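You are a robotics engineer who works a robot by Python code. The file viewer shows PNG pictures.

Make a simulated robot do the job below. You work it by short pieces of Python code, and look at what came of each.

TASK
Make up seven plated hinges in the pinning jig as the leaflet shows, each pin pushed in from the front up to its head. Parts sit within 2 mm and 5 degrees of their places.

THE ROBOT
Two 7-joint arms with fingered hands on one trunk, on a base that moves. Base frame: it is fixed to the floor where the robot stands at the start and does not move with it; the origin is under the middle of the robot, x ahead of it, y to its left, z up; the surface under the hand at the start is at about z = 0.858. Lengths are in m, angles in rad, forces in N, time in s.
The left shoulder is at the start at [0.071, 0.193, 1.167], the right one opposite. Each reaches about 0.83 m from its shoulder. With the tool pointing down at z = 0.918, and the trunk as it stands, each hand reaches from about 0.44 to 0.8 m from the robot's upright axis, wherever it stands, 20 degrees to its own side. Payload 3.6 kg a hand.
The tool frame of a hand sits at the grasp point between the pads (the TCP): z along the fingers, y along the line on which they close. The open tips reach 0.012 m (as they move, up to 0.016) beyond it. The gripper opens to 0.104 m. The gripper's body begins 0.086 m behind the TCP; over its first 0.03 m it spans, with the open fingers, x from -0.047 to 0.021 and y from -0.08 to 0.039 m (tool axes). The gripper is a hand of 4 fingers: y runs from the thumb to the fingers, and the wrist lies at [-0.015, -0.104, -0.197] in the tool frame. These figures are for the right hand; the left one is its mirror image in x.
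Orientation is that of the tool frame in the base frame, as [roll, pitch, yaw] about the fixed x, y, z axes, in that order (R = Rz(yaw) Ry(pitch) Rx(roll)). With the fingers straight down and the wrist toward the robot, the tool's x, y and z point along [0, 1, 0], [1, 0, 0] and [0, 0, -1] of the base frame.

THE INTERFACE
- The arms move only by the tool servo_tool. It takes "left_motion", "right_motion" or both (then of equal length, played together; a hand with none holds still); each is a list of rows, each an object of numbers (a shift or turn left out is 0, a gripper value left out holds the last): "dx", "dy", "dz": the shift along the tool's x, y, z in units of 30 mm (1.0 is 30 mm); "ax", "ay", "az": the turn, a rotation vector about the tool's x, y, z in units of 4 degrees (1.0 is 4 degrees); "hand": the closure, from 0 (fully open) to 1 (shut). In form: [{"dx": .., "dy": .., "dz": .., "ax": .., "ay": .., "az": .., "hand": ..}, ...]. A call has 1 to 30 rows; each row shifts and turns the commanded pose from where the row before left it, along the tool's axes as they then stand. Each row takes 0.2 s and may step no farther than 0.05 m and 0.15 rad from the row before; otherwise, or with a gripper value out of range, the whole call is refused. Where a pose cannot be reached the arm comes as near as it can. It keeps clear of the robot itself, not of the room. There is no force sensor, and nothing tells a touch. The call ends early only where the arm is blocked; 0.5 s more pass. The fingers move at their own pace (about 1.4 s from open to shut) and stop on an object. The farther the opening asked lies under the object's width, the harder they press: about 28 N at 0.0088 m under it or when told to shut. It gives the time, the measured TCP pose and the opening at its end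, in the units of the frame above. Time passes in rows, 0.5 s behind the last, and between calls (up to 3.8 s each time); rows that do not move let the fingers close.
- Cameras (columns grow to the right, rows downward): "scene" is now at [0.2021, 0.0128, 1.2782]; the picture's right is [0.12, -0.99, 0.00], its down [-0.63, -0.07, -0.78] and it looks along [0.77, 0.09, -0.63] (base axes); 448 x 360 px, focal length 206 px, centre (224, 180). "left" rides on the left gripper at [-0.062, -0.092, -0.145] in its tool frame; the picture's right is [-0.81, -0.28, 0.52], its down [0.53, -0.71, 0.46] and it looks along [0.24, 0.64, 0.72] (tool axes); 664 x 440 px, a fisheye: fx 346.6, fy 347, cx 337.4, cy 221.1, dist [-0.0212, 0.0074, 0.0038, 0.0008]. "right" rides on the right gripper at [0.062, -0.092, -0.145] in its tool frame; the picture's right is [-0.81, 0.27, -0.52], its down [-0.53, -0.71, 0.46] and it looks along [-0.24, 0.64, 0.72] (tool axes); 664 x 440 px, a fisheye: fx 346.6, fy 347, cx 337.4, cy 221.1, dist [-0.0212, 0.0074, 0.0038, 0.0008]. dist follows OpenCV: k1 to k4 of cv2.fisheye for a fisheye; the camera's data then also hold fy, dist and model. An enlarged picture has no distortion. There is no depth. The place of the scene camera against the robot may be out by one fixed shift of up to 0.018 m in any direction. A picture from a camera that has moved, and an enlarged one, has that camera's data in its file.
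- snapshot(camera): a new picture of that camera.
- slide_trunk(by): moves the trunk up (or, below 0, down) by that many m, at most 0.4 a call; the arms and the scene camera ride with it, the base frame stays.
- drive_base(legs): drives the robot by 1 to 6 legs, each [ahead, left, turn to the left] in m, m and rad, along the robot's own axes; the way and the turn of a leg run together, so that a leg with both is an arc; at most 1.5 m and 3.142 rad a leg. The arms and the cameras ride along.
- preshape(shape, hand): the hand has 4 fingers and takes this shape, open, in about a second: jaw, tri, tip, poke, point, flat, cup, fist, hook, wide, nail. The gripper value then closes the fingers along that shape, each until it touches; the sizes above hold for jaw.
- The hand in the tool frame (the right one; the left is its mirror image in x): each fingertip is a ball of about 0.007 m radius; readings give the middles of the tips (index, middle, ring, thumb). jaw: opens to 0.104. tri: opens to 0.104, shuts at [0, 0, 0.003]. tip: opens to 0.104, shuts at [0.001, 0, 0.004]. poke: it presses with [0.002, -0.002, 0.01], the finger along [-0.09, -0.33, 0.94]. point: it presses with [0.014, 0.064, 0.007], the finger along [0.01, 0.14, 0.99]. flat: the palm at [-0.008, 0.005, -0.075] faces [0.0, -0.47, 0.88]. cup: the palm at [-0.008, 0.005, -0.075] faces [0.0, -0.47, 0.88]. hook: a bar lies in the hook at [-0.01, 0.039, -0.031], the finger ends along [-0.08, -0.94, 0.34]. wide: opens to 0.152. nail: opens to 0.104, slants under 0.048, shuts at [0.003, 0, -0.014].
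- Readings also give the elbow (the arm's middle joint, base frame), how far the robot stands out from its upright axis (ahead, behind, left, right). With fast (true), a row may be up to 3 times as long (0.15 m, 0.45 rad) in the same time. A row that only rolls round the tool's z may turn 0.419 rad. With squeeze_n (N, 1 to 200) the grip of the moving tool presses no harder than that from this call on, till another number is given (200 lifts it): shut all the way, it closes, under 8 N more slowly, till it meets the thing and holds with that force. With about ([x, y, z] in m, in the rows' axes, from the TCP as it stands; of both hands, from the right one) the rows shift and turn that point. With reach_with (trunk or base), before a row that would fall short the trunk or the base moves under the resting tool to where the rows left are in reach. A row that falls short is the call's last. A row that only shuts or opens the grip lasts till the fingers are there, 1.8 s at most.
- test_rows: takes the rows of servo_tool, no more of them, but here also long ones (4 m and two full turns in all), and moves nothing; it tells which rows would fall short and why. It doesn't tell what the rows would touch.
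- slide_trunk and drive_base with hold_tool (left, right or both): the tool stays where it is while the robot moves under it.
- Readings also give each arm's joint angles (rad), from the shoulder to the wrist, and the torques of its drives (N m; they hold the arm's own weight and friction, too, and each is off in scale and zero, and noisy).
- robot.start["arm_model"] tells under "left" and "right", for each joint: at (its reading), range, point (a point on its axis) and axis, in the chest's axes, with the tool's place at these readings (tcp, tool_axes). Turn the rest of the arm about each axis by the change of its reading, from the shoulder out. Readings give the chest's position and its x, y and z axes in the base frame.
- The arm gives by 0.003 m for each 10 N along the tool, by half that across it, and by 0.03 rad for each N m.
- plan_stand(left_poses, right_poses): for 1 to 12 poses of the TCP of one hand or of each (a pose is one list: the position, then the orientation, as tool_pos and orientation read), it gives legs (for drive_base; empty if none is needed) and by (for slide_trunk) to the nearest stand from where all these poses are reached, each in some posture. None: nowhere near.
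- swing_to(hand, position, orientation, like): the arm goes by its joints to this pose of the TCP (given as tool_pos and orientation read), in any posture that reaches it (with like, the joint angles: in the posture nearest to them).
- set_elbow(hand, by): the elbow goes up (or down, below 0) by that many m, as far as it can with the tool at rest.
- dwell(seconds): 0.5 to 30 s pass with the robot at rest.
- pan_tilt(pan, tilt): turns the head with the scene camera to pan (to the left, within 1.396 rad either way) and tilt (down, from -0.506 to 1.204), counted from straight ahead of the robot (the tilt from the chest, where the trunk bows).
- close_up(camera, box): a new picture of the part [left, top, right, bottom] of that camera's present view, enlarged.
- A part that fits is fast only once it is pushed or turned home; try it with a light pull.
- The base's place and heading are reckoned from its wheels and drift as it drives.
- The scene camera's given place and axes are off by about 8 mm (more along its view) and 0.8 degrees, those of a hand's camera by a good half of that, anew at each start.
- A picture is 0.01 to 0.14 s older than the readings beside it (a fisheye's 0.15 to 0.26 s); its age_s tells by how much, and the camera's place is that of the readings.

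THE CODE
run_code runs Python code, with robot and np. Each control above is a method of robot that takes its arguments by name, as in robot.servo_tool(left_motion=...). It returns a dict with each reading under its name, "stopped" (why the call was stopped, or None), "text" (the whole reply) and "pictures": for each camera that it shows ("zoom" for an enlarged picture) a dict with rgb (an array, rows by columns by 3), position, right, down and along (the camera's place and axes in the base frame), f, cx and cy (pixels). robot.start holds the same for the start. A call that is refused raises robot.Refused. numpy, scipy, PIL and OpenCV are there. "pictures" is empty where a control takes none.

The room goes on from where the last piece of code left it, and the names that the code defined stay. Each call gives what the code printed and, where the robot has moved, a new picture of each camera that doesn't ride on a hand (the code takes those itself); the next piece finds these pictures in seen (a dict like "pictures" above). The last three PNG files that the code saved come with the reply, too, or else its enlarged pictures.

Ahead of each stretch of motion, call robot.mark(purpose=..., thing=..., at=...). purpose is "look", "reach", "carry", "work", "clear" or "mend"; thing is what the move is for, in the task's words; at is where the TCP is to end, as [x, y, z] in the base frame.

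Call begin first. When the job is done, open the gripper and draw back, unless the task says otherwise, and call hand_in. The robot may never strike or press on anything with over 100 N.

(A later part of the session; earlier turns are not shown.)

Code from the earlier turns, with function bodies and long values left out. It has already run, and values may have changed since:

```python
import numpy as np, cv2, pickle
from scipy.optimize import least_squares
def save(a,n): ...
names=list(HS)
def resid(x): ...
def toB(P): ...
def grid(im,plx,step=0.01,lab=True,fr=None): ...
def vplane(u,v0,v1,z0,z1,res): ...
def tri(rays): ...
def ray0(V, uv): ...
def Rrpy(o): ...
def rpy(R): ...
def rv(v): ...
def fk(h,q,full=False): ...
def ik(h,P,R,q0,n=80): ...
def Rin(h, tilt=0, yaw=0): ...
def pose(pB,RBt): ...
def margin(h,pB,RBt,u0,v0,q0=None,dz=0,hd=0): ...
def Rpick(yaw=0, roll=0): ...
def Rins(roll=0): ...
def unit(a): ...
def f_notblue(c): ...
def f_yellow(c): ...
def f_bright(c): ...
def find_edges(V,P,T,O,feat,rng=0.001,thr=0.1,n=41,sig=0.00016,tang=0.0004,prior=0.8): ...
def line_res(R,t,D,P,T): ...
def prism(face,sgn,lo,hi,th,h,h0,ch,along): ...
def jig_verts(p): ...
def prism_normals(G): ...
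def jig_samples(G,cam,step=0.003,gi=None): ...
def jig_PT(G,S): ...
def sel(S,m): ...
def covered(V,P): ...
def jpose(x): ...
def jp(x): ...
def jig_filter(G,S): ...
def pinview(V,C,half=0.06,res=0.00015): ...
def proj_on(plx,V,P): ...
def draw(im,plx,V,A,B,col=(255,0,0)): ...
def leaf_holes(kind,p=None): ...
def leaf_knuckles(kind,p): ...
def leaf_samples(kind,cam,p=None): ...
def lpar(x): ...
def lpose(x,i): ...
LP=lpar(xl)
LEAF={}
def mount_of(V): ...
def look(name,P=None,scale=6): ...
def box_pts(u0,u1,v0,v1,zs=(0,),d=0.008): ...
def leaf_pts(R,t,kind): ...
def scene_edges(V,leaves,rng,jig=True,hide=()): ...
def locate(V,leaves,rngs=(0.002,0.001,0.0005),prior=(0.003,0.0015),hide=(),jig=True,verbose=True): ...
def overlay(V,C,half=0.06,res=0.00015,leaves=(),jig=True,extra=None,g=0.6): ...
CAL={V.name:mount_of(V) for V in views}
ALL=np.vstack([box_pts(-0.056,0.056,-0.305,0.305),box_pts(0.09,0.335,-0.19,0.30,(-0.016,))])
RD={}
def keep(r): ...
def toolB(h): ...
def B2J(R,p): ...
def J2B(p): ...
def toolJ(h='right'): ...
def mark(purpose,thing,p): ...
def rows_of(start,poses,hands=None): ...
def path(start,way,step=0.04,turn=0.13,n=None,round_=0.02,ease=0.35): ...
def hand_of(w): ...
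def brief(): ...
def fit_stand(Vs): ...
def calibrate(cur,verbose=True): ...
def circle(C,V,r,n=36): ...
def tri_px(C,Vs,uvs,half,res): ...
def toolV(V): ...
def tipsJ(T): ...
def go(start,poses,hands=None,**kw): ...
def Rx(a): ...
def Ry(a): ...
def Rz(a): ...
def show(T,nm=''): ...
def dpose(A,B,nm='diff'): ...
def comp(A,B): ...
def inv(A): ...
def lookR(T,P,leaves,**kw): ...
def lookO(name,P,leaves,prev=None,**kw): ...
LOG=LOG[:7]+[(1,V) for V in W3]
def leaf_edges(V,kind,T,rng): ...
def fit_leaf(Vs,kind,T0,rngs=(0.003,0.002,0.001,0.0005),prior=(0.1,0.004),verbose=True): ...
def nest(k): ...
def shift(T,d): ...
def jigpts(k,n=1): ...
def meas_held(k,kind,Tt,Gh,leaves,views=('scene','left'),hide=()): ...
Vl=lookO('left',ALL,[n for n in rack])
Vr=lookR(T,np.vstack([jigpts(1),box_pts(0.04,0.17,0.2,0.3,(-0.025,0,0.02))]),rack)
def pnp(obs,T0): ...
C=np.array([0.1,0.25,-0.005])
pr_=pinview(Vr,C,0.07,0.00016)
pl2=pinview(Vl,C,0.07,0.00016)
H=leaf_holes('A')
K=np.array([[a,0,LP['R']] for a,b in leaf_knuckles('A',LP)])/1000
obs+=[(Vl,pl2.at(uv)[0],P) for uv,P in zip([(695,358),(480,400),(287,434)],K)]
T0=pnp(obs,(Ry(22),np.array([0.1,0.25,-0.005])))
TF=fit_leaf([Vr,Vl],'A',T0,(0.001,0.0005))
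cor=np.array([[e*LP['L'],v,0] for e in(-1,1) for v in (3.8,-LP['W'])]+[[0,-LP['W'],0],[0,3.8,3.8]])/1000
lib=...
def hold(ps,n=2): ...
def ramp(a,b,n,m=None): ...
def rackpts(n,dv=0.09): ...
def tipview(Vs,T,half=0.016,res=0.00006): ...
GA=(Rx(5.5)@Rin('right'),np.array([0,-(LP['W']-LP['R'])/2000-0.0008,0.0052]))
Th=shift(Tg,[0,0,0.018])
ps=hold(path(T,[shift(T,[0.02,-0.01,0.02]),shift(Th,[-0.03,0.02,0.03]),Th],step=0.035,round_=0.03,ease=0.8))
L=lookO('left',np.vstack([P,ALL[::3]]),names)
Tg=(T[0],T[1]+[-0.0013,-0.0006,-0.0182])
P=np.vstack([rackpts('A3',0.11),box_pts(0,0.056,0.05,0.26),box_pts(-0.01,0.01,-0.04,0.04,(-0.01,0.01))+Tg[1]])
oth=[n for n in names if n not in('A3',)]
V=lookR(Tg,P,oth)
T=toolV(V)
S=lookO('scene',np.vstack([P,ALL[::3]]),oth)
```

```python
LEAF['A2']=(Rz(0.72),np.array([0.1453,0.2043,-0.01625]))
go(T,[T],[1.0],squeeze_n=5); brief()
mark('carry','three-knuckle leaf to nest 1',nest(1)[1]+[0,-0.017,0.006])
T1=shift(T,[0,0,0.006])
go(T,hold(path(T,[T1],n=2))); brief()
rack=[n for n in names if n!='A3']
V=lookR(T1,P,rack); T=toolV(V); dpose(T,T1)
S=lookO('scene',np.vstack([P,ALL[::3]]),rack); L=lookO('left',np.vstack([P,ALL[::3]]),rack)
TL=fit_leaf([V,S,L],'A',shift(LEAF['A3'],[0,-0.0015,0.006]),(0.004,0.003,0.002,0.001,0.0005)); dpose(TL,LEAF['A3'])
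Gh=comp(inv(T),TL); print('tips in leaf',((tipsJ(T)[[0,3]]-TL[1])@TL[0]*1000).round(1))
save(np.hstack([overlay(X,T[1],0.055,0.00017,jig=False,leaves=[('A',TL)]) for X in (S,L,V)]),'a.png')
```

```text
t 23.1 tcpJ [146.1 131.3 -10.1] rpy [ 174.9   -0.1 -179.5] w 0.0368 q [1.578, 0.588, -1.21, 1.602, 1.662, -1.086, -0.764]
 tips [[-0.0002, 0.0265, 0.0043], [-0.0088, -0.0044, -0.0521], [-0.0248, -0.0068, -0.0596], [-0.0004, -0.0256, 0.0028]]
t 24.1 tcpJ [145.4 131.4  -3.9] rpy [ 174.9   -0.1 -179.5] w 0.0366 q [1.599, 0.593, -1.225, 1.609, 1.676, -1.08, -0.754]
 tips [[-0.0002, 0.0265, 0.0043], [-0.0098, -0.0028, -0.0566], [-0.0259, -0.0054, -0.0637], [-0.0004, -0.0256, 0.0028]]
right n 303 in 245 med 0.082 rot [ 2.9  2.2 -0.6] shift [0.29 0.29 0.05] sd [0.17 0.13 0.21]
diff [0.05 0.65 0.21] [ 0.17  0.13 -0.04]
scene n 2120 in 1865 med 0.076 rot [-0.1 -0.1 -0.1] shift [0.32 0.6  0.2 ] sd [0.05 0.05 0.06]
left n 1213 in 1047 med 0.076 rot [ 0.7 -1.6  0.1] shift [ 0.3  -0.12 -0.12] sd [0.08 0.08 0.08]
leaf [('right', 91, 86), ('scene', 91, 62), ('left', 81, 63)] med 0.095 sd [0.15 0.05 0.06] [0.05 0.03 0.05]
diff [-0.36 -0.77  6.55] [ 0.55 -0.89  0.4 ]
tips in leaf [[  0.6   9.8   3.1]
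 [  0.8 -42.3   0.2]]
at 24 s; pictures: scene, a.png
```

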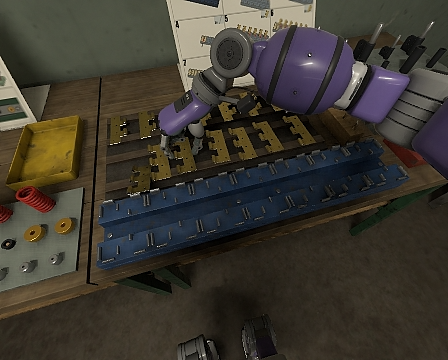

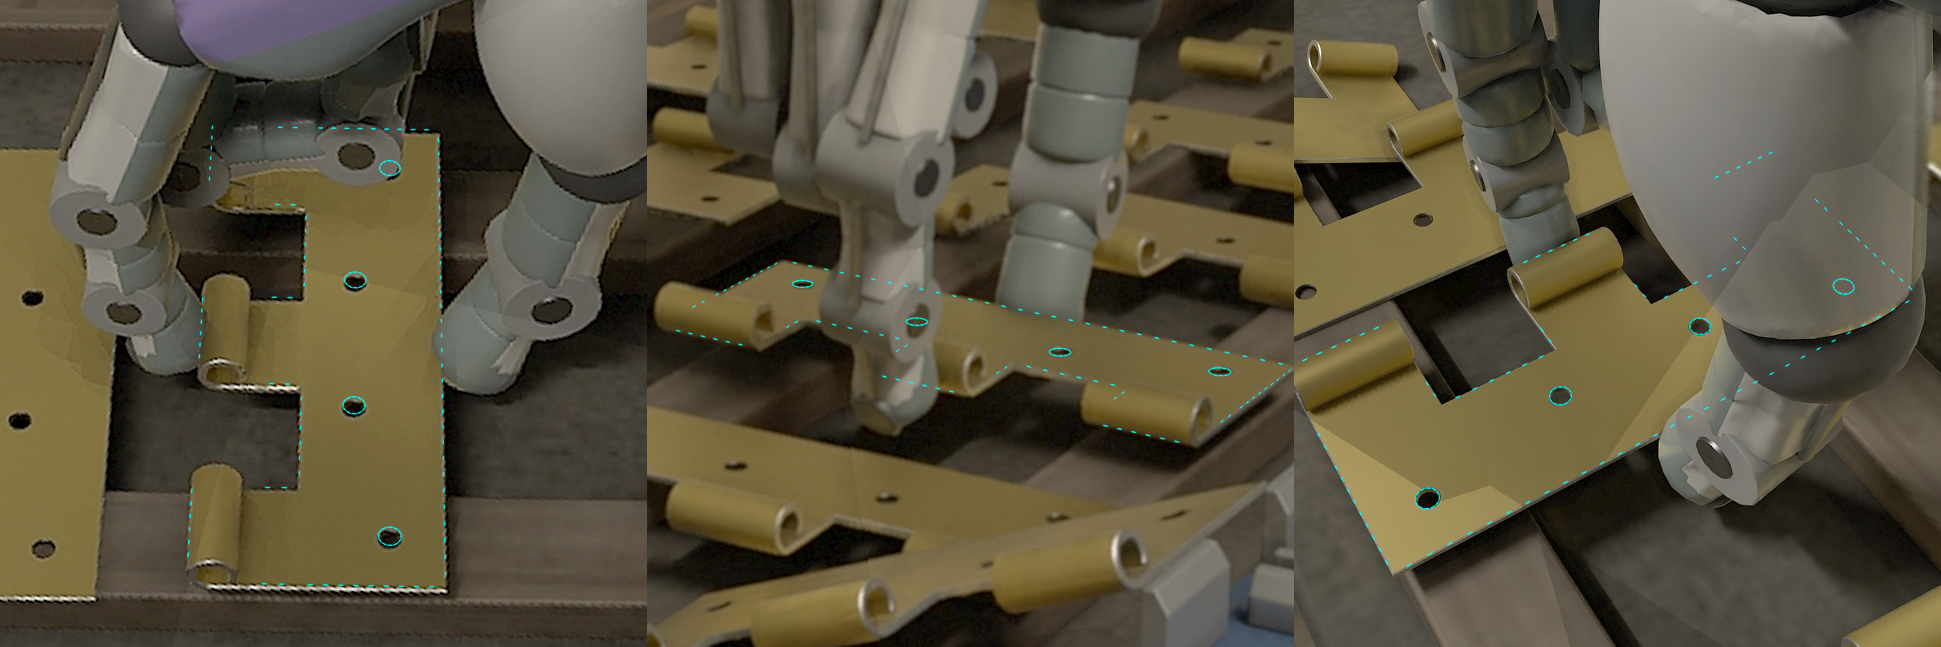

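```python
keep(robot.dwell(seconds=1.0)); brief()
V=lookR(T,P,rack); T2=toolV(V); dpose(T2,T)
S=lookO('scene',np.vstack([P,ALL[::3]]),rack); L=lookO('left',np.vstack([P,ALL[::3]]),rack)
TL2=fit_leaf([V,S,L],'A',TL); dpose(TL2,TL,'creep'); dpose(TL2,LEAF['A3'])
for X in (V,S,L): dpose(fit_leaf([X],'A',TL2,(0.001,0.0005)),TL2,X.name)
save(np.hstack([overlay(X,T[1],0.055,0.00017,jig=False,leaves=[('A',TL2)]) for X in (S,L,V)]),'a.png')
```

```text
t 25.1 tcpJ [145.3 131.6  -4. ] rpy [ 174.9   -0.1 -179.5] w 0.0366 q [1.599, 0.593, -1.225, 1.609, 1.676, -1.08, -0.754]
 tips [[-0.0002, 0.0265, 0.0043], [-0.0098, -0.0028, -0.0566], [-0.0259, -0.0054, -0.0637], [-0.0004, -0.0256, 0.0028]]
right n 310 in 244 med 0.088 rot [-0.8  0.4  0.3] shift [-0.32  0.13 -0.62] sd [0.15 0.12 0.2 ]
diff [-0.4   0.03 -0.73] [-0.05  0.02  0.02]
scene n 2110 in 1853 med 0.074 rot [-0.  -0.2 -0.1] shift [0.28 0.46 0.15] sd [0.05 0.05 0.06]
left n 1232 in 1059 med 0.076 rot [ 0.7 -1.1  0.3] shift [ 0.37 -0.1  -0.29] sd [0.08 0.08 0.08]
leaf [('right', 91, 79), ('scene', 111, 100), ('left', 86, 69)] med 0.078 sd [0.14 0.05 0.05] [0.04 0.03 0.04]
creep [-0.34  0.08 -0.76] [-0.06  0.09  0.02]
diff [-0.71 -0.7   5.8 ] [ 0.49 -0.8   0.42]
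leaf [('right', 91, 88)] med 0.066 sd [0.44 0.44 0.28] [0.12 0.28 0.36]
right [-0.02  0.02 -0.01] [0.37 0.41 0.11]
leaf [('scene', 110, 102)] med 0.046 sd [0.56 0.19 0.07] [0.68 0.03 0.8 ]
scene [-0.4   0.02  0.42] [0.15 0.05 0.01]
leaf [('left', 81, 67)] med 0.059 sd [0.19 0.19 0.41] [1.02 1.98 0.86]
left [-0.29  0.66  0.28] [-0.04 -0.02  0.11]
at 25 s; pictures: scene, a.png
```

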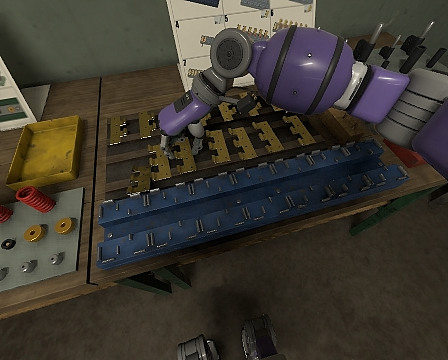

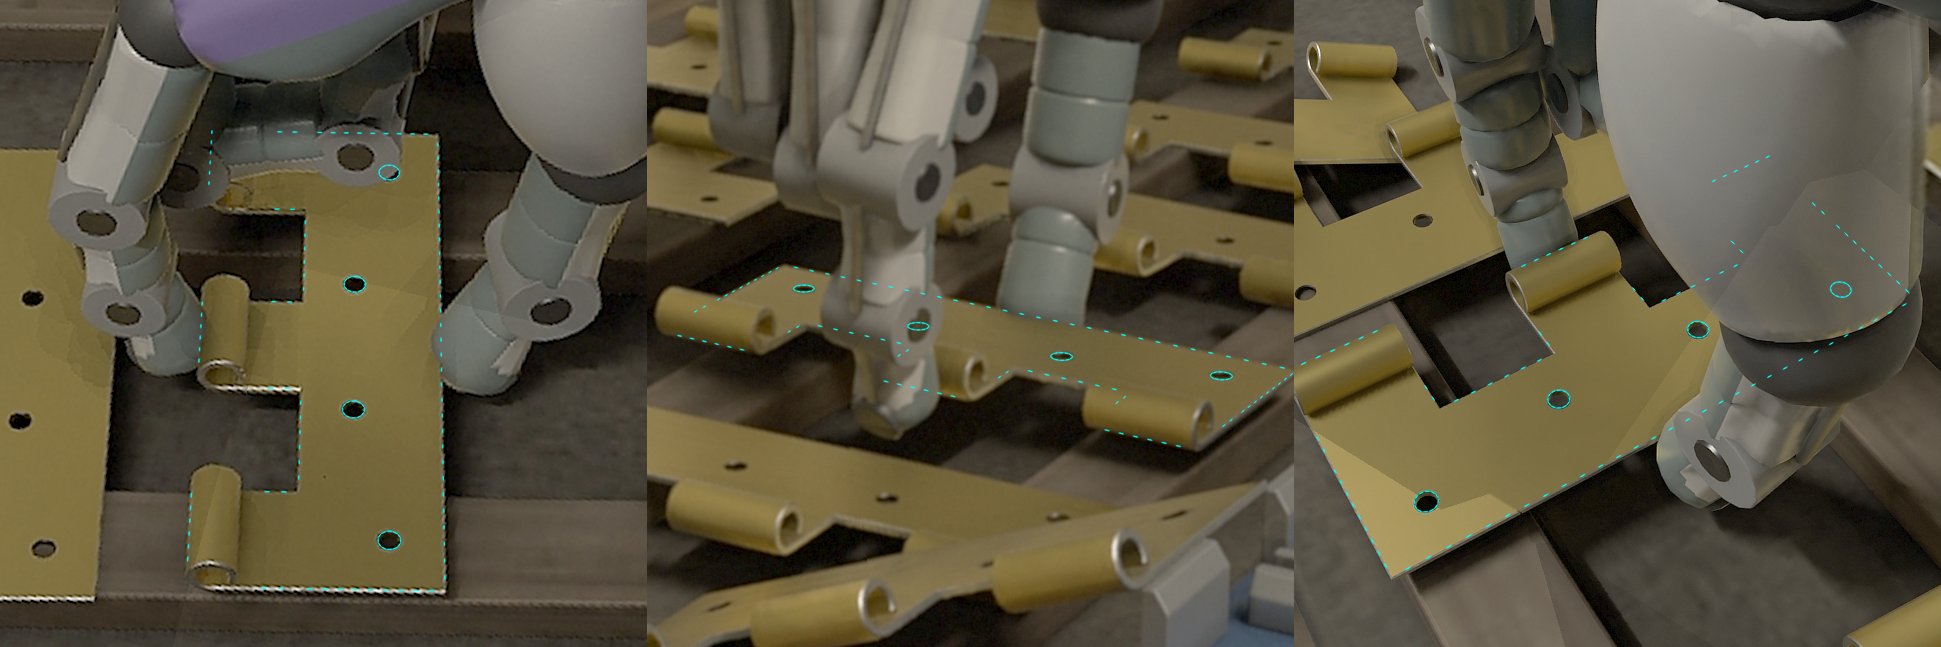

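```python
T=T2; Gh=comp(inv(T),TL2)
Tt=comp(shift(nest(1),[0,0,0.016]),inv(Gh)); show(Tt)
ps=hold(path(T,[shift(T,[-0.005,0.005,0.048]),shift(Tt,[0.015,-0.012,0.022]),Tt],step=0.028,round_=0.025,ease=0.8),3)
print(np.array([p for _,p in ps]))
go(T,ps); brief()
T,TL,Vs=meas_held(1,'A',Tt,Gh,rack)
save(np.hstack([overlay(V,nest(1)[1]+[0,-0.015,0.012],0.06,0.00018,leaves=[('A',TL)]) for V in Vs]),'a.png')
```

```text
[  0.38 244.54  21.12] [ 175.17   -1.24 -179.89]
[[0.1444 0.1315 0.0021]
 [0.1429 0.133  0.0162]
 [0.1401 0.1356 0.0343]
 [0.1273 0.1457 0.0425]
 [0.1069 0.1616 0.0427]
 [0.0853 0.1783 0.0428]
 [0.0638 0.195  0.0429]
 [0.0433 0.2109 0.043 ]
 [0.025  0.2251 0.0428]
 [0.0119 0.2353 0.0367]
 [0.0043 0.2414 0.0269]
 [0.0004 0.2445 0.0211]
 [0.0004 0.2445 0.0211]
 [0.0004 0.2445 0.0211]
 [0.0004 0.2445 0.0211]]
t 28.3 tcpJ [  0.6 245.6  22.6] rpy [175.1  -0.5 180. ] w 0.0368 q [1.627, 0.44, -1.374, 2.08, 1.241, -1.028, -0.007]
 tips [[-0.0007, 0.0252, 0.0048], [-0.0098, -0.0028, -0.0566], [-0.0256, -0.0039, -0.0658], [-0.0004, -0.0256, 0.0028]]
right n 201 in 168 med 0.065 rot [ 3.1 -9.9 -2.8] shift [-2.08  0.12 -1.91] sd [0.17 0.37 0.24]
tool err [-0.42  0.38 -0.99] [ 0.18 -0.57 -0.16]
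scene n 335 in 276 med 0.086 rot [2.  0.5 0.3] shift [ 0.43 -0.24  0.62] sd [0.55 0.5  0.3 ]
left n 315 in 264 med 0.063 rot [ 0.7 -0.6  0.1] shift [0.45 0.64 0.03] sd [0.19 0.19 0.24]
leaf [('right', 87, 63), ('scene', 94, 76), ('left', 96, 77)] med 0.101 sd [0.16 0.06 0.08] [0.04 0.04 0.04]
slip [-0.04 -0.27  0.18] [ 0.95  0.05 -0.3 ]
leaf vs nest [-0.36  0.12 15.25] [ 1.12 -0.51 -0.47]
at 28 s; pictures: scene
```

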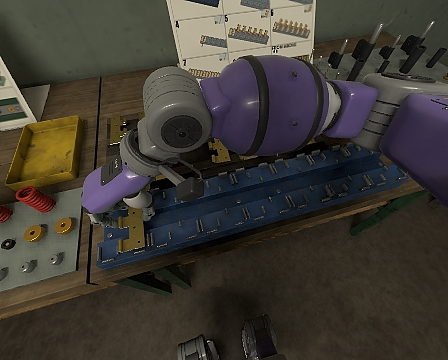

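```python
lib=r'''
def meas_held(k,kind,Tt,Gh,leaves,views=('scene','left'),hide=(),rngs=(0.003,0.002,0.001,0.0005)):
    TLp=comp(Tt,Gh); lpnt=leaf_pts(*TLp,kind); v=nest(k)[1][1]
    P=np.vstack([jigpts(k,1),lpnt,box_pts(0.09,0.2,v-0.2,v-0.05,(-0.016,))])
    V=lookR(Tt,P,leaves,hide=hide,scale=4.5); T=toolV(V); dpose(T,Tt,'tool err')
    Vs=[V]
    for n in views: Vs.append(lookO(n,np.vstack([ALL[::3],jigpts(k,1),lpnt]),leaves,hide=hide))
    TL=fit_leaf(Vs,kind,comp(T,Gh),rngs); dpose(TL,comp(T,Gh),'slip'); dpose(TL,nest(k),'leaf vs nest')
    return T,TL,Vs
def nestview(Vs,k,lv,z=0.005,dv=0.0): return np.hstack([overlay(V,nest(k)[1]+[0,dv,z],0.06,0.00018,leaves=lv,jig=False) for V in Vs])
'''
open('lib12.py','w').write(lib); exec(lib)
T,TL,Vs=meas_held(1,'A',T,comp(inv(T),TL),rack)
Gh=comp(inv(T),TL); at=lambda z:comp(shift(nest(1),[0,0,z]),inv(Gh))
Tt=at(0.0004)
go(T,hold([at(0.0125),at(0.009),at(0.0055),at(0.0022),Tt],3)); brief()
T,TL,Vs=meas_held(1,'A',Tt,Gh,rack)
save(nestview(Vs,1,[('A',TL)]),'a.png')
```

```text
right n 196 in 169 med 0.061 rot [ 1.3 -0.5 -0.4] shift [-0.08 -0.19 -0.2 ] sd [0.17 0.37 0.24]
tool err [ 0.03 -0.03 -0.04] [ 0.07 -0.03 -0.02]
scene n 1027 in 869 med 0.076 rot [ 0.2  0.1 -0.1] shift [0.42 0.47 0.27] sd [0.09 0.08 0.1 ]
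left n 1113 in 990 med 0.071 rot [ 0.6 -0.8  0.3] shift [ 0.51 -0.   -0.27] sd [0.08 0.08 0.07]
leaf [('right', 87, 53), ('scene', 94, 56), ('left', 97, 79)] med 0.125 sd [0.17 0.06 0.09] [0.04 0.05 0.05]
slip [-0.05 -0.05 -0.05] [-0.11  0.    0.  ]
leaf vs nest [-0.36  0.04 15.18] [ 1.08 -0.54 -0.49]
t 29.9 tcpJ [  2.  245.4   7. ] rpy [ 176.    -1.5 -179.5] w 0.0368 q [1.609, 0.429, -1.391, 2.046, 1.246, -1.023, -0.038]
 tips [[-0.0007, 0.0252, 0.0048], [-0.0098, -0.0028, -0.0566], [-0.0249, -0.0054, -0.0654], [-0.0004, -0.0272, 0.0029]]
right n 199 in 165 med 0.064 rot [-3.6  6.9 -0.4] shift [1.29 0.86 0.83] sd [0.15 0.34 0.24]
tool err [0.35 0.32 0.06] [-0.21  0.39 -0.02]
scene n 955 in 814 med 0.084 rot [ 0.1  0.1 -0.2] shift [0.4  0.55 0.24] sd [0.1  0.09 0.1 ]
left n 1098 in 962 med 0.077 rot [ 0.7 -1.2  0.4] shift [ 0.3  -0.12 -0.31] sd [0.09 0.08 0.07]
leaf [('right', 80, 57), ('scene', 94, 83), ('left', 66, 57)] med 0.077 sd [0.24 0.08 0.08] [0.04 0.04 0.06]
slip [ 0.06  0.1  -0.24] [-0.26 -0.83 -0.05]
leaf vs nest [0.37 0.4  0.16] [-0.46 -0.44 -0.08]
at 30 s; pictures: scene
```

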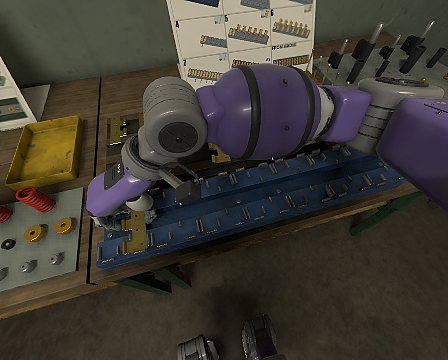

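```python
lib=r'''
def gripB(tilt,ug=0.0135):
    R=Rx(-6.2)@Rin('right',tilt); return R,np.array([ug,0.0165,0.0036])-R@[0,0,0.0037]
def gripA(tilt=0):
    R=Rx(5.5)@Rin('right',tilt); return R,np.array([0,-0.0168,0.0016])-R@[0,0,0.0037]
def check(start,poses):
    x=robot.test_rows(right_motion=rows_of(start,poses))['text']; ok='every row is in reach' in x
    if not ok: print(x)
    return ok
'''
open('lib13.py','w').write(lib); exec(lib)
for tilt in (10,15,20):
    Tg=comp(LEAF['B1'],gripB(tilt))
    print(tilt,check(T,path(T,[shift(T,[0,0,0.04]),shift(Tg,[0,0,0.04]),Tg])))
    p=np.array(RD['chest position']);Rcc=np.array(RD['chest axes']).T
    print(ik('right',Rcc.T@(J2B(Tg[1])-p),Rcc.T@CAL['RJ']@Tg[0],RD['right_joint angles']))
```

```text
right hand would fall short: row 11 (row 11: the arm is stretched; short by 0.008 m and 0.0 rad; the last pose is in reach with the trunk moved by -0.05 m; with reach_with the robot looks for a place from which the rows are in reach)
right fingertips at the last pose, as now bent (base frame): [[0.788, 0.311, 0.87], [0.781, 0.29, 0.934], [0.795, 0.286, 0.945], [0.776, 0.26, 0.877]]
10 False
(array([ 1.8253, -0.268 , -1.1493,  0.3503,  1.4427, -1.1109, -1.1674]), np.float64(0.01255540485517631), np.float64(0.13338576270294156))
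15 True
(array([ 1.814 , -0.2152, -1.2189,  0.4755,  1.4395, -1.0376, -1.1199]), np.float64(4.4227933920072513e-16), np.float64(0.18625849455297036))
20 True
(array([ 1.775 , -0.1097, -1.268 ,  0.7222,  1.3456, -0.9747, -0.9884]), np.float64(1.754761807444243e-16), np.float64(0.2916857486442051))
at 30 s; pictures: scene
```

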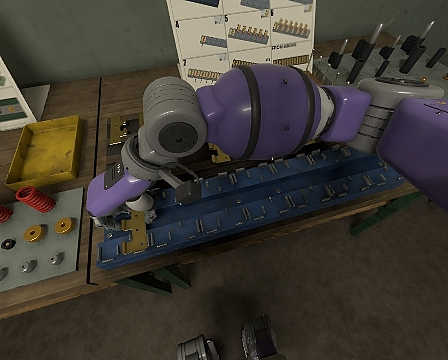

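```python
mark('clear','three-knuckle leaf in nest 1',T[1]+[0,0,0.035])
go(T,[T],[hand_of(0.046)])
Tg=comp(LEAF['B1'],gripB(20)); Th=shift(Tg,[0,0,0.018])
mark('reach','two-knuckle leaf',Tg[1])
ps=hold(path(T,[shift(T,[0,0,0.05]),shift(Th,[-0.04,0,0.035]),Th],step=0.035,round_=0.025,ease=0.8),3)
go(T,ps); brief()
del LEAF['A3']; LEAF['A#1']=nest(1); rack=[n for n in LEAF if '#' not in n]
def hover(n,Th,others=True):
    P=np.vstack([rackpts(n,0.11),box_pts(0.09,0.2,LEAF[n][1][1]-0.13,LEAF[n][1][1]+0.03,(-0.016,)),box_pts(-0.01,0.01,-0.04,0.04,(-0.01,0.01))+Th[1]])
    V=lookR(Th,P,rack,scale=4.5); T=toolV(V); dpose(T,Th,'tool err'); dpose(T,toolJ(),'vs reading')
    Vs=[V]+([lookO(c,np.vstack([P,ALL[::3]]),rack) for c in ('scene','left')] if others else [])
    return T,Vs,P
T,Vs,P=hover('B1',Th)
TA=fit_leaf(Vs[1:],'A',nest(1),(0.001,0.0005)); dpose(TA,nest(1),'A in nest 1'); LEAF['A#1']=TA
print(tipsJ(T)[[0,3]]-LEAF['B1'][1]); save(tipview(Vs,T),'a.png'); save(nestview(Vs[1:],1,[('A',TA)]),'b.png')
```

```text
t 35.0 tcpJ [293.4 274.6  12.7] rpy [-173.5   20.1 -178. ] w 0.0453 q [1.847, -0.079, -1.367, 0.771, 1.445, -0.962, -0.939]
 tips [[0.0001, 0.0298, 0.0042], [-0.0093, -0.0037, -0.0471], [-0.0243, -0.0071, -0.0561], [0.0003, -0.0315, 0.0026]]
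right n 534 in 459 med 0.082 rot [ 2.  -1.5 -1.1] shift [-0.18  0.55  0.69] sd [0.12 0.1  0.08]
tool err [0.09 0.68 1.  ] [ 0.11 -0.09 -0.06]
vs reading [-0.35  0.88 -2.9 ] [0.04 0.11 0.15]
scene n 1965 in 1716 med 0.075 rot [-0.1 -0.1 -0.2] shift [0.23 0.54 0.25] sd [0.05 0.07 0.07]
left n 1305 in 1138 med 0.072 rot [ 0.7 -0.7  0.3] shift [ 0.49 -0.17 -0.25] sd [0.08 0.08 0.07]
leaf [('scene', 132, 123), ('left', 103, 94)] med 0.055 sd [0.2  0.06 0.06] [0.04 0.03 0.05]
A in nest 1 [ 0.47  0.15 -0.33] [-0.21  0.08 -0.28]
[[ 0.0137  0.0468  0.0189]
 [ 0.0129 -0.014   0.0269]]
at 35 s; pictures: scene, a.png, b.png
```

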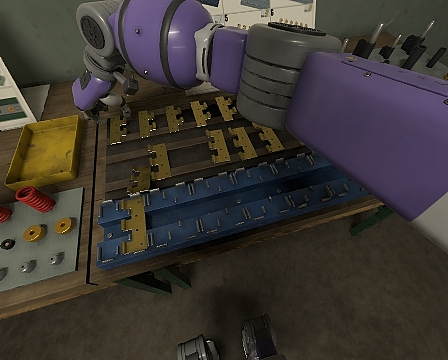

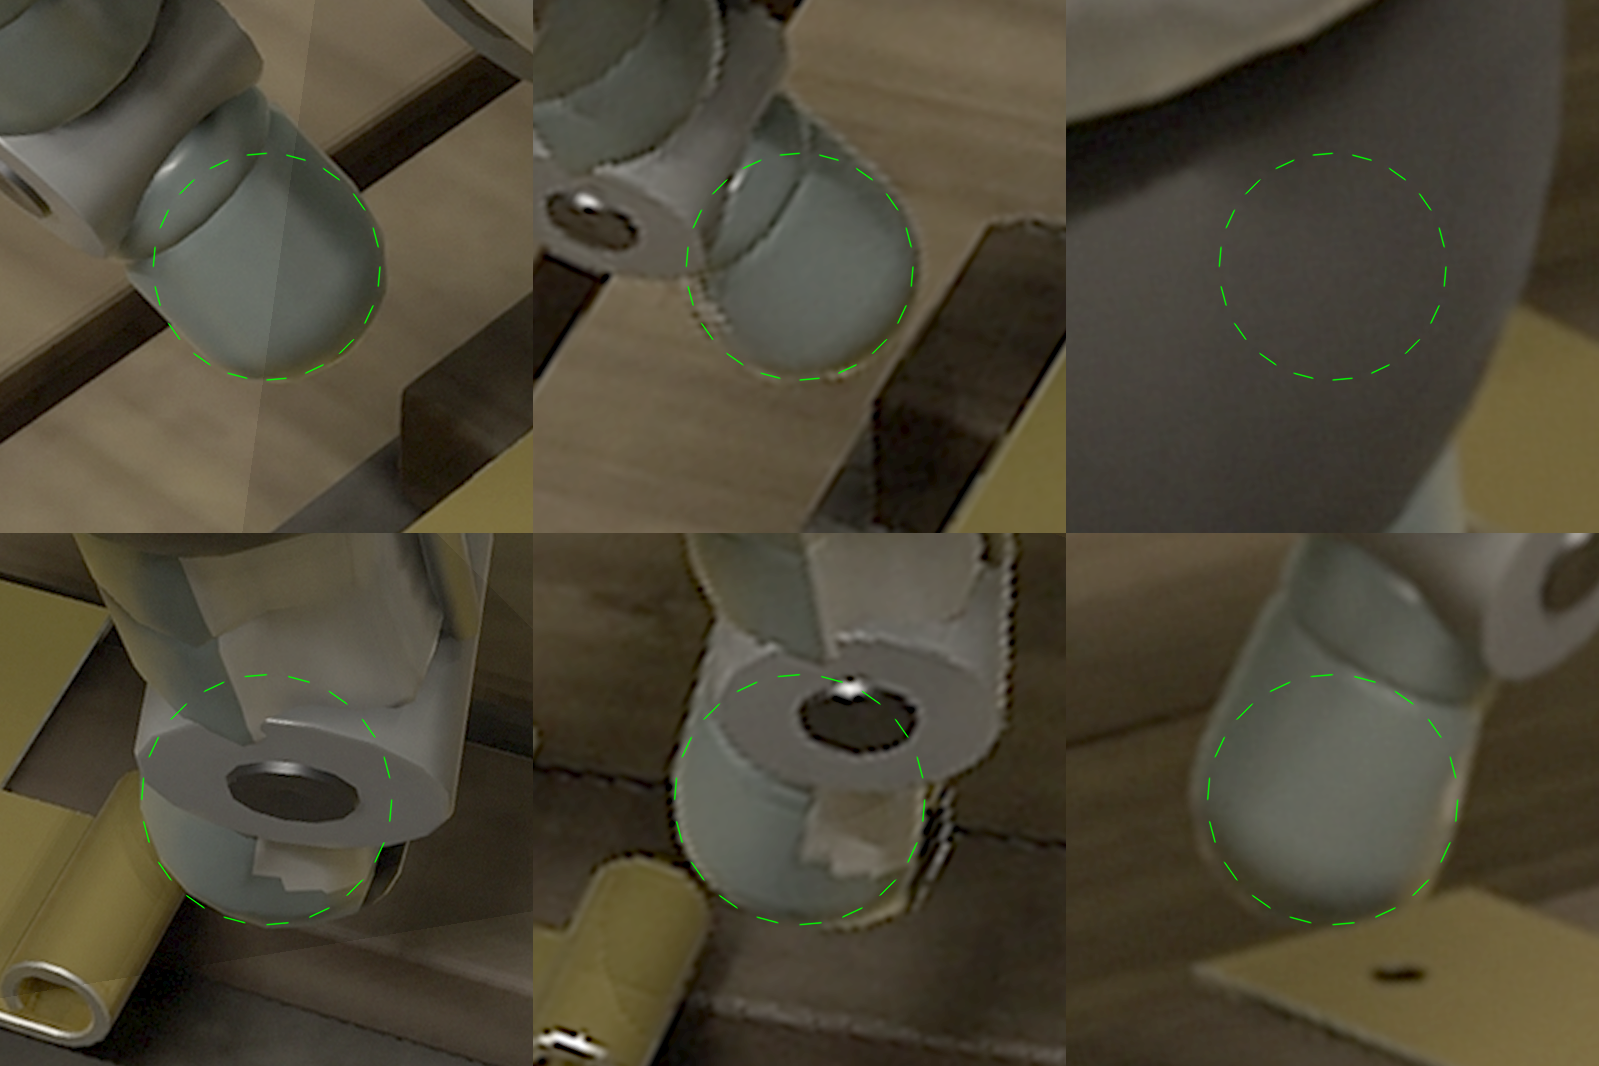

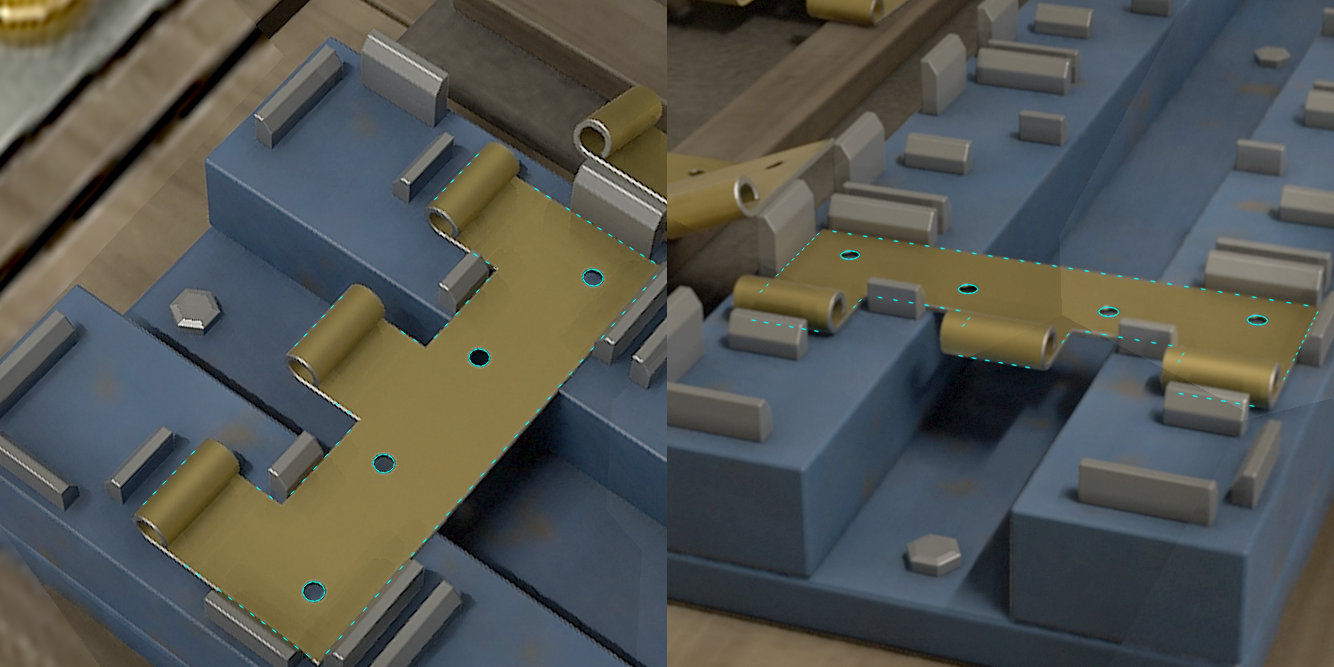

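```python
Tg=shift(T,[0.0002,0,-0.019])
go(T,hold(path(T,[Tg],n=3,ease=0.8),1)); go(Tg,[Tg],[1.0],squeeze_n=5); brief()
mark('carry','two-knuckle leaf to nest 1',nest(1)[1]+[0.012,0.017,0.013])
T1=shift(Tg,[0,0,0.007])
go(Tg,hold(path(Tg,[T1],n=2),4)); brief()
TB0=LEAF.pop('B1'); rack=[n for n in LEAF if '#' not in n]
def meas_rack(T1,P,kind,TL0):
    P=np.vstack([P,leaf_pts(*TL0,kind)])
    V=lookR(T1,P,rack,scale=4.5); T=toolV(V); dpose(T,T1,'tool err')
    Vs=[V]+[lookO(c,np.vstack([P,ALL[::3]]),rack) for c in ('scene','left')]
    TL=fit_leaf(Vs,kind,TL0,(0.004,0.003,0.002,0.001,0.0005)); dpose(TL,TL0,'leaf vs expected')
    print('tips in leaf',((tipsJ(T)[[0,3]]-TL[1])@TL[0]*1000).round(1).tolist())
    return T,TL,Vs
T,TL,Vs=meas_rack(T1,P,'B',shift(TB0,[0,0,0.007]))
save(np.hstack([overlay(X,T[1]-[0.012,0,0],0.06,0.00018,jig=False,leaves=[('B',TL)]) for X in Vs]),'a.png')
```

```text
t 36.9 tcpJ [293.8 275.8  -6. ] rpy [-173.5   20.2 -177.8] w 0.0364 q [1.855, -0.084, -1.471, 0.745, 1.538, -0.892, -0.958]
 tips [[0.0, 0.0247, 0.0036], [-0.0093, -0.0047, -0.0502], [-0.0245, -0.0074, -0.0583], [-0.0005, -0.027, 0.0032]]
t 38.5 tcpJ [294.7 274.7   0.7] rpy [-173.5   20.2 -177.9] w 0.0268 q [1.866, -0.08, -1.466, 0.752, 1.538, -0.904, -0.951]
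 tips [[0.0009, 0.018, 0.0044], [-0.0076, -0.0028, -0.054], [-0.0257, -0.0061, -0.0608], [0.001, -0.0196, 0.0014]]
right n 388 in 359 med 0.072 rot [ 2.  -1.3  0. ] shift [-0.3  -0.6   0.78] sd [0.11 0.16 0.07]
tool err [-0.15 -0.34  1.07] [ 0.11 -0.07  0.  ]
scene n 1852 in 1631 med 0.071 rot [ 0.  -0.  -0.1] shift [0.28 0.53 0.3 ] sd [0.05 0.07 0.07]
left n 1312 in 1163 med 0.071 rot [ 0.6 -0.7  0.3] shift [ 0.44 -0.06 -0.29] sd [0.08 0.08 0.07]
leaf [('right', 108, 91), ('scene', 115, 73), ('left', 76, 61)] med 0.122 sd [0.17 0.05 0.06] [0.06 0.03 0.05]
leaf vs expected [ 0.53 -2.04 -6.86] [-0.2   0.02 -0.81]
tips in leaf [[12.0, 36.8, 8.8], [11.4, -0.3, 15.4]]
at 38 s; pictures: scene
```

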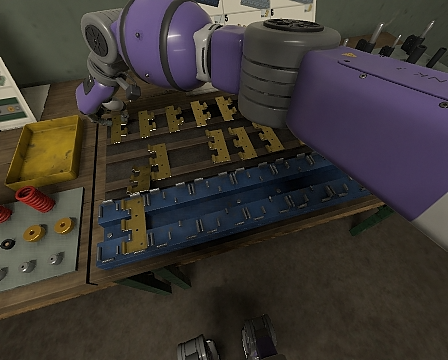

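```python
LEAF['B1']=TL; rack=[n for n in LEAF if '#' not in n]
save(np.hstack([overlay(X,T[1]-[0.005,0,0.003],0.04,0.00012,jig=False,leaves=[('B',TL)]) for X in Vs]),'c.png')
print(RD['text'])
```

```text
time_s: 38.5
left_tool_pos: [0.5553, 0.5517, 1.025]
left_orientation: [2.476, 0.001, 0.276]
left_grip_width: 0.1038
left_shape: jaw
left_fingertips: [[-0.0059, 0.0582, 0.0031], [0.0113, 0.0585, 0.0034], [0.0284, 0.0603, -0.0005], [0.0004, -0.0584, 0.0019]]
left_joint angles: [2.133, 1.918, -1.784, 1.897, 2.847, -1.065, -1.58]
left_joint torques: [1.96, -0.91, 6.63, 1.03, 0.98, 0.1, 0.11]
left_elbow: [0.2291, 0.7836, 1.1555]
right_tool_pos: [0.782, 0.2873, 0.8831]
right_orientation: [-3.029, 0.352, 2.954]
right_grip_width: 0.0268
right_shape: tip
right_fingertips: [[0.0009, 0.018, 0.0044], [-0.0076, -0.0028, -0.054], [-0.0257, -0.0061, -0.0608], [0.001, -0.0196, 0.0014]]
right_joint angles: [1.866, -0.08, -1.466, 0.752, 1.538, -0.904, -0.951]
right_joint torques: [18.34, -1.38, 5.29, 1.43, 0.07, 0.61, 0.13]
right_elbow: [0.456, 0.0817, 1.1069]
right joints allow a turn about the tool's z of: [2.094, -0.175]
trunk travel left (down, up): [-0.4, 0.136]
robot x, y, heading: [0.1229, 0.2987, -0.228]
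stands out: [0.67, 0.26, 0.598, 0.26]
chest position: [0.1774, 0.2883, 1.1745]
chest axes: [[0.8572, -0.2012, -0.4741], [0.2285, 0.9735, 0.0], [0.4616, -0.1083, 0.8805]]
head pan, tilt: [-0.271, 1.005]
at 38 s; pictures: none, as the robot has not moved
```

View /workdir/runs/start0/c.png

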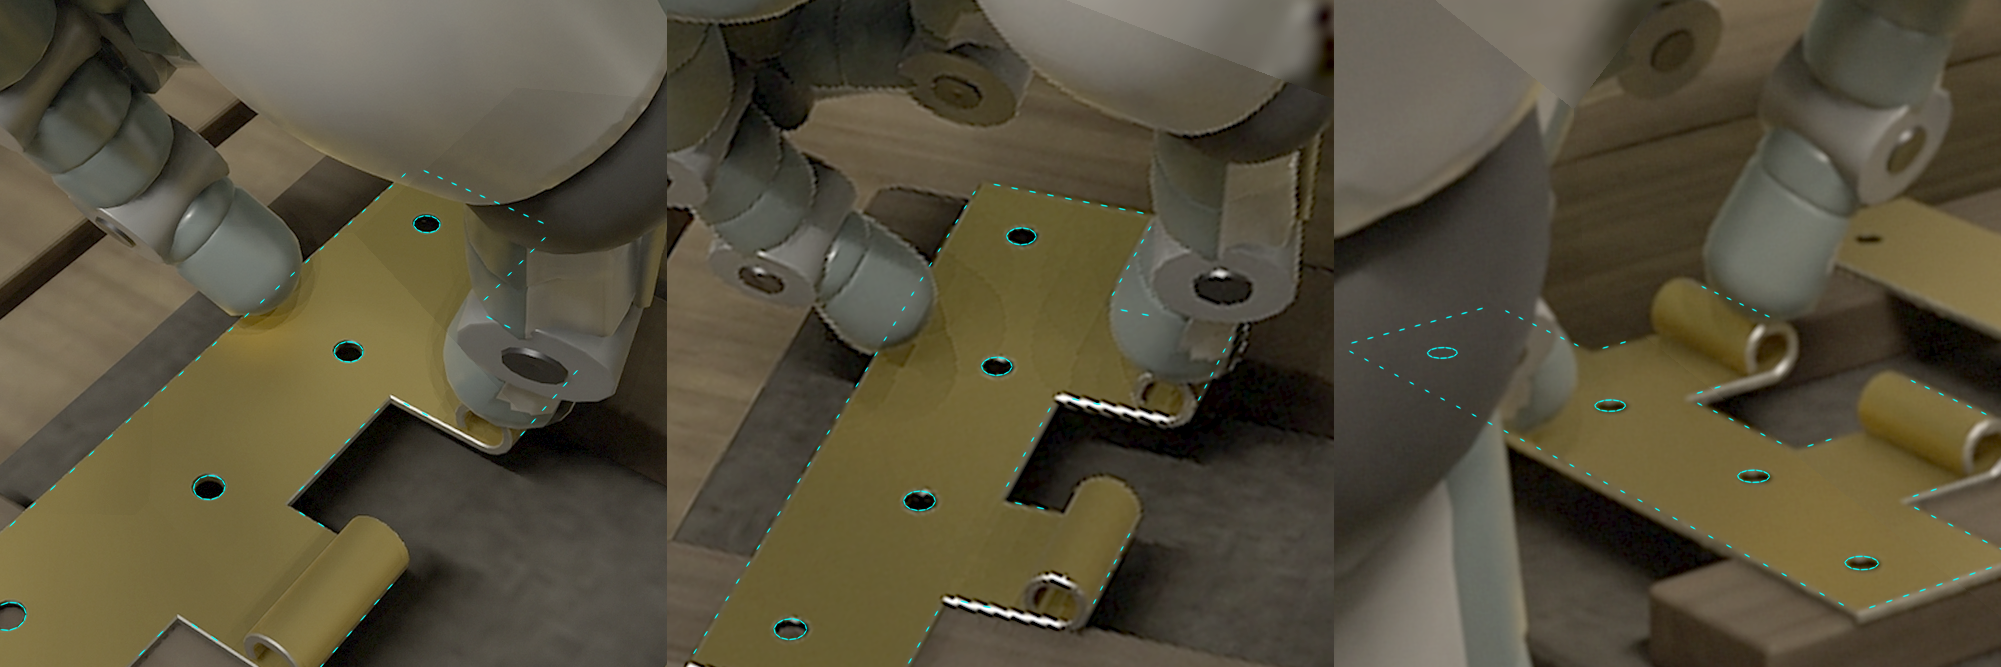

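```python
for n in ('B2','B3','B4'):
    Tn=comp(LEAF[n],(Rin('right'),np.array([0,0.0254,-0.012])))
    print(n,check(T,path(T,[shift(T,[-0.01,0,0.03]),shift(Tn,[0,0,0.05]),Tn])))
    p=np.array(RD['chest position']);Rcc=np.array(RD['chest axes']).T
    print(ik('right',Rcc.T@(J2B(Tn[1])-p),Rcc.T@CAL['RJ']@Tn[0],RD['right_joint angles']))
```

```text
right hand would fall short: row 6 (row 6: the arm is stretched; short by 0.026 m and 0.0 rad; the last pose is in reach with the trunk moved by -0.05 m; with reach_with the robot looks for a place from which the rows are in reach)
right fingertips at the last pose, as now bent (base frame): [[0.759, 0.245, 0.852], [0.763, 0.223, 0.91], [0.778, 0.216, 0.917], [0.751, 0.208, 0.854]]
B2 False
(array([ 1.8023, -0.1668, -1.0246,  0.2554,  1.5687, -1.2513, -1.3309]), np.float64(0.0036365760537934114), np.float64(0.2204469702289682))
B3 True
(array([ 1.7373,  0.0885, -1.0706,  0.5732,  1.6181, -1.3014, -1.2619]), np.float64(2.7788618752137617e-16), np.float64(0.48988178786504155))
B4 True
(array([ 1.7142,  0.2507, -1.0585,  0.6694,  1.6587, -1.3575, -1.3165]), np.float64(5.91714708672768e-16), np.float64(0.6345286838840106))
at 38 s; pictures: scene
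```

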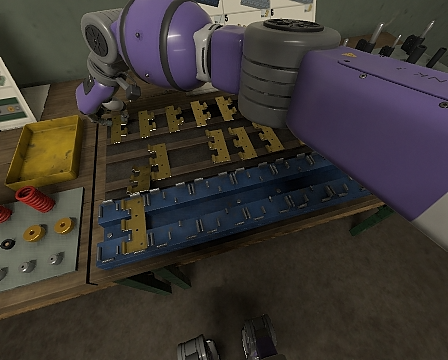

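```python
Th=comp(LEAF['B3'],(Rin('right'),np.array([0,0.0254,0.036])))
mark('mend','two-knuckle leaf, new grip',Th[1]-[0,0,0.04])
ps=path(T,[shift(T,[-0.004,-0.005,0.018]),Th],step=0.035,round_=0.015,ease=0.8)
go(T,ps,ramp(0.04,0.104,len(ps)))
keep(robot.preshape(shape='nail',hand='right')); brief()
Th2=shift(Th,[0,0,-0.012])
ps=hold(path(Th,[Th2],n=5),3)
go(Th,ps,ramp(0.104,0.034,len(ps),5)); brief()
T,Vs,P=hover('B3',Th2)
print(tipsJ(T)[[0,3]]-LEAF['B3'][1]); save(tipview(Vs,T),'a.png')
save(np.hstack([overlay(X,T[1]+[0,0,0.012],0.045,0.00014,jig=False) for X in Vs]),'b.png')
```

```text
t 41.5 tcpJ [282.  139.3  21. ] rpy [-180.     0.5 -179.8] w 0.0902 q [1.85, 0.152, -1.243, 0.674, 1.794, -1.297, -1.176]
 tips [[0.0008, 0.0579, 0.0016], [-0.0078, -0.0033, -0.0482], [-0.0248, -0.0068, -0.0552], [0.0, -0.0586, 0.0008]]
t 43.8 tcpJ [279.8 137.6   8.8] rpy [-180.     0.5 -179.8] w 0.0375 q [1.831, 0.141, -1.241, 0.653, 1.787, -1.285, -1.199]
 tips [[0.0023, 0.0238, -0.0142], [-0.0079, -0.0039, -0.0466], [-0.0244, -0.0066, -0.0564], [0.0013, -0.0265, -0.0147]]
right n 632 in 584 med 0.072 rot [ 0.3 -7.4  3.1] shift [-0.28 -0.2  -1.09] sd [0.09 0.08 0.05]
tool err [ 0.53  0.05 -0.58] [ 0.02 -0.42  0.18]
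vs reading [ 1.64  1.67 -1.65] [0.06 0.06 0.02]
scene n 2527 in 2178 med 0.077 rot [ 0.4 -0.3  0.1] shift [0.16 0.32 0.25] sd [0.04 0.05 0.05]
left n 1318 in 1121 med 0.076 rot [ 0.7 -0.6  0.5] shift [ 0.43  0.03 -0.17] sd [0.08 0.07 0.07]
[[-0.0019  0.0492  0.0376]
 [-0.0008 -0.0011  0.0381]]
at 44 s; pictures: scene, a.png, b.png
```

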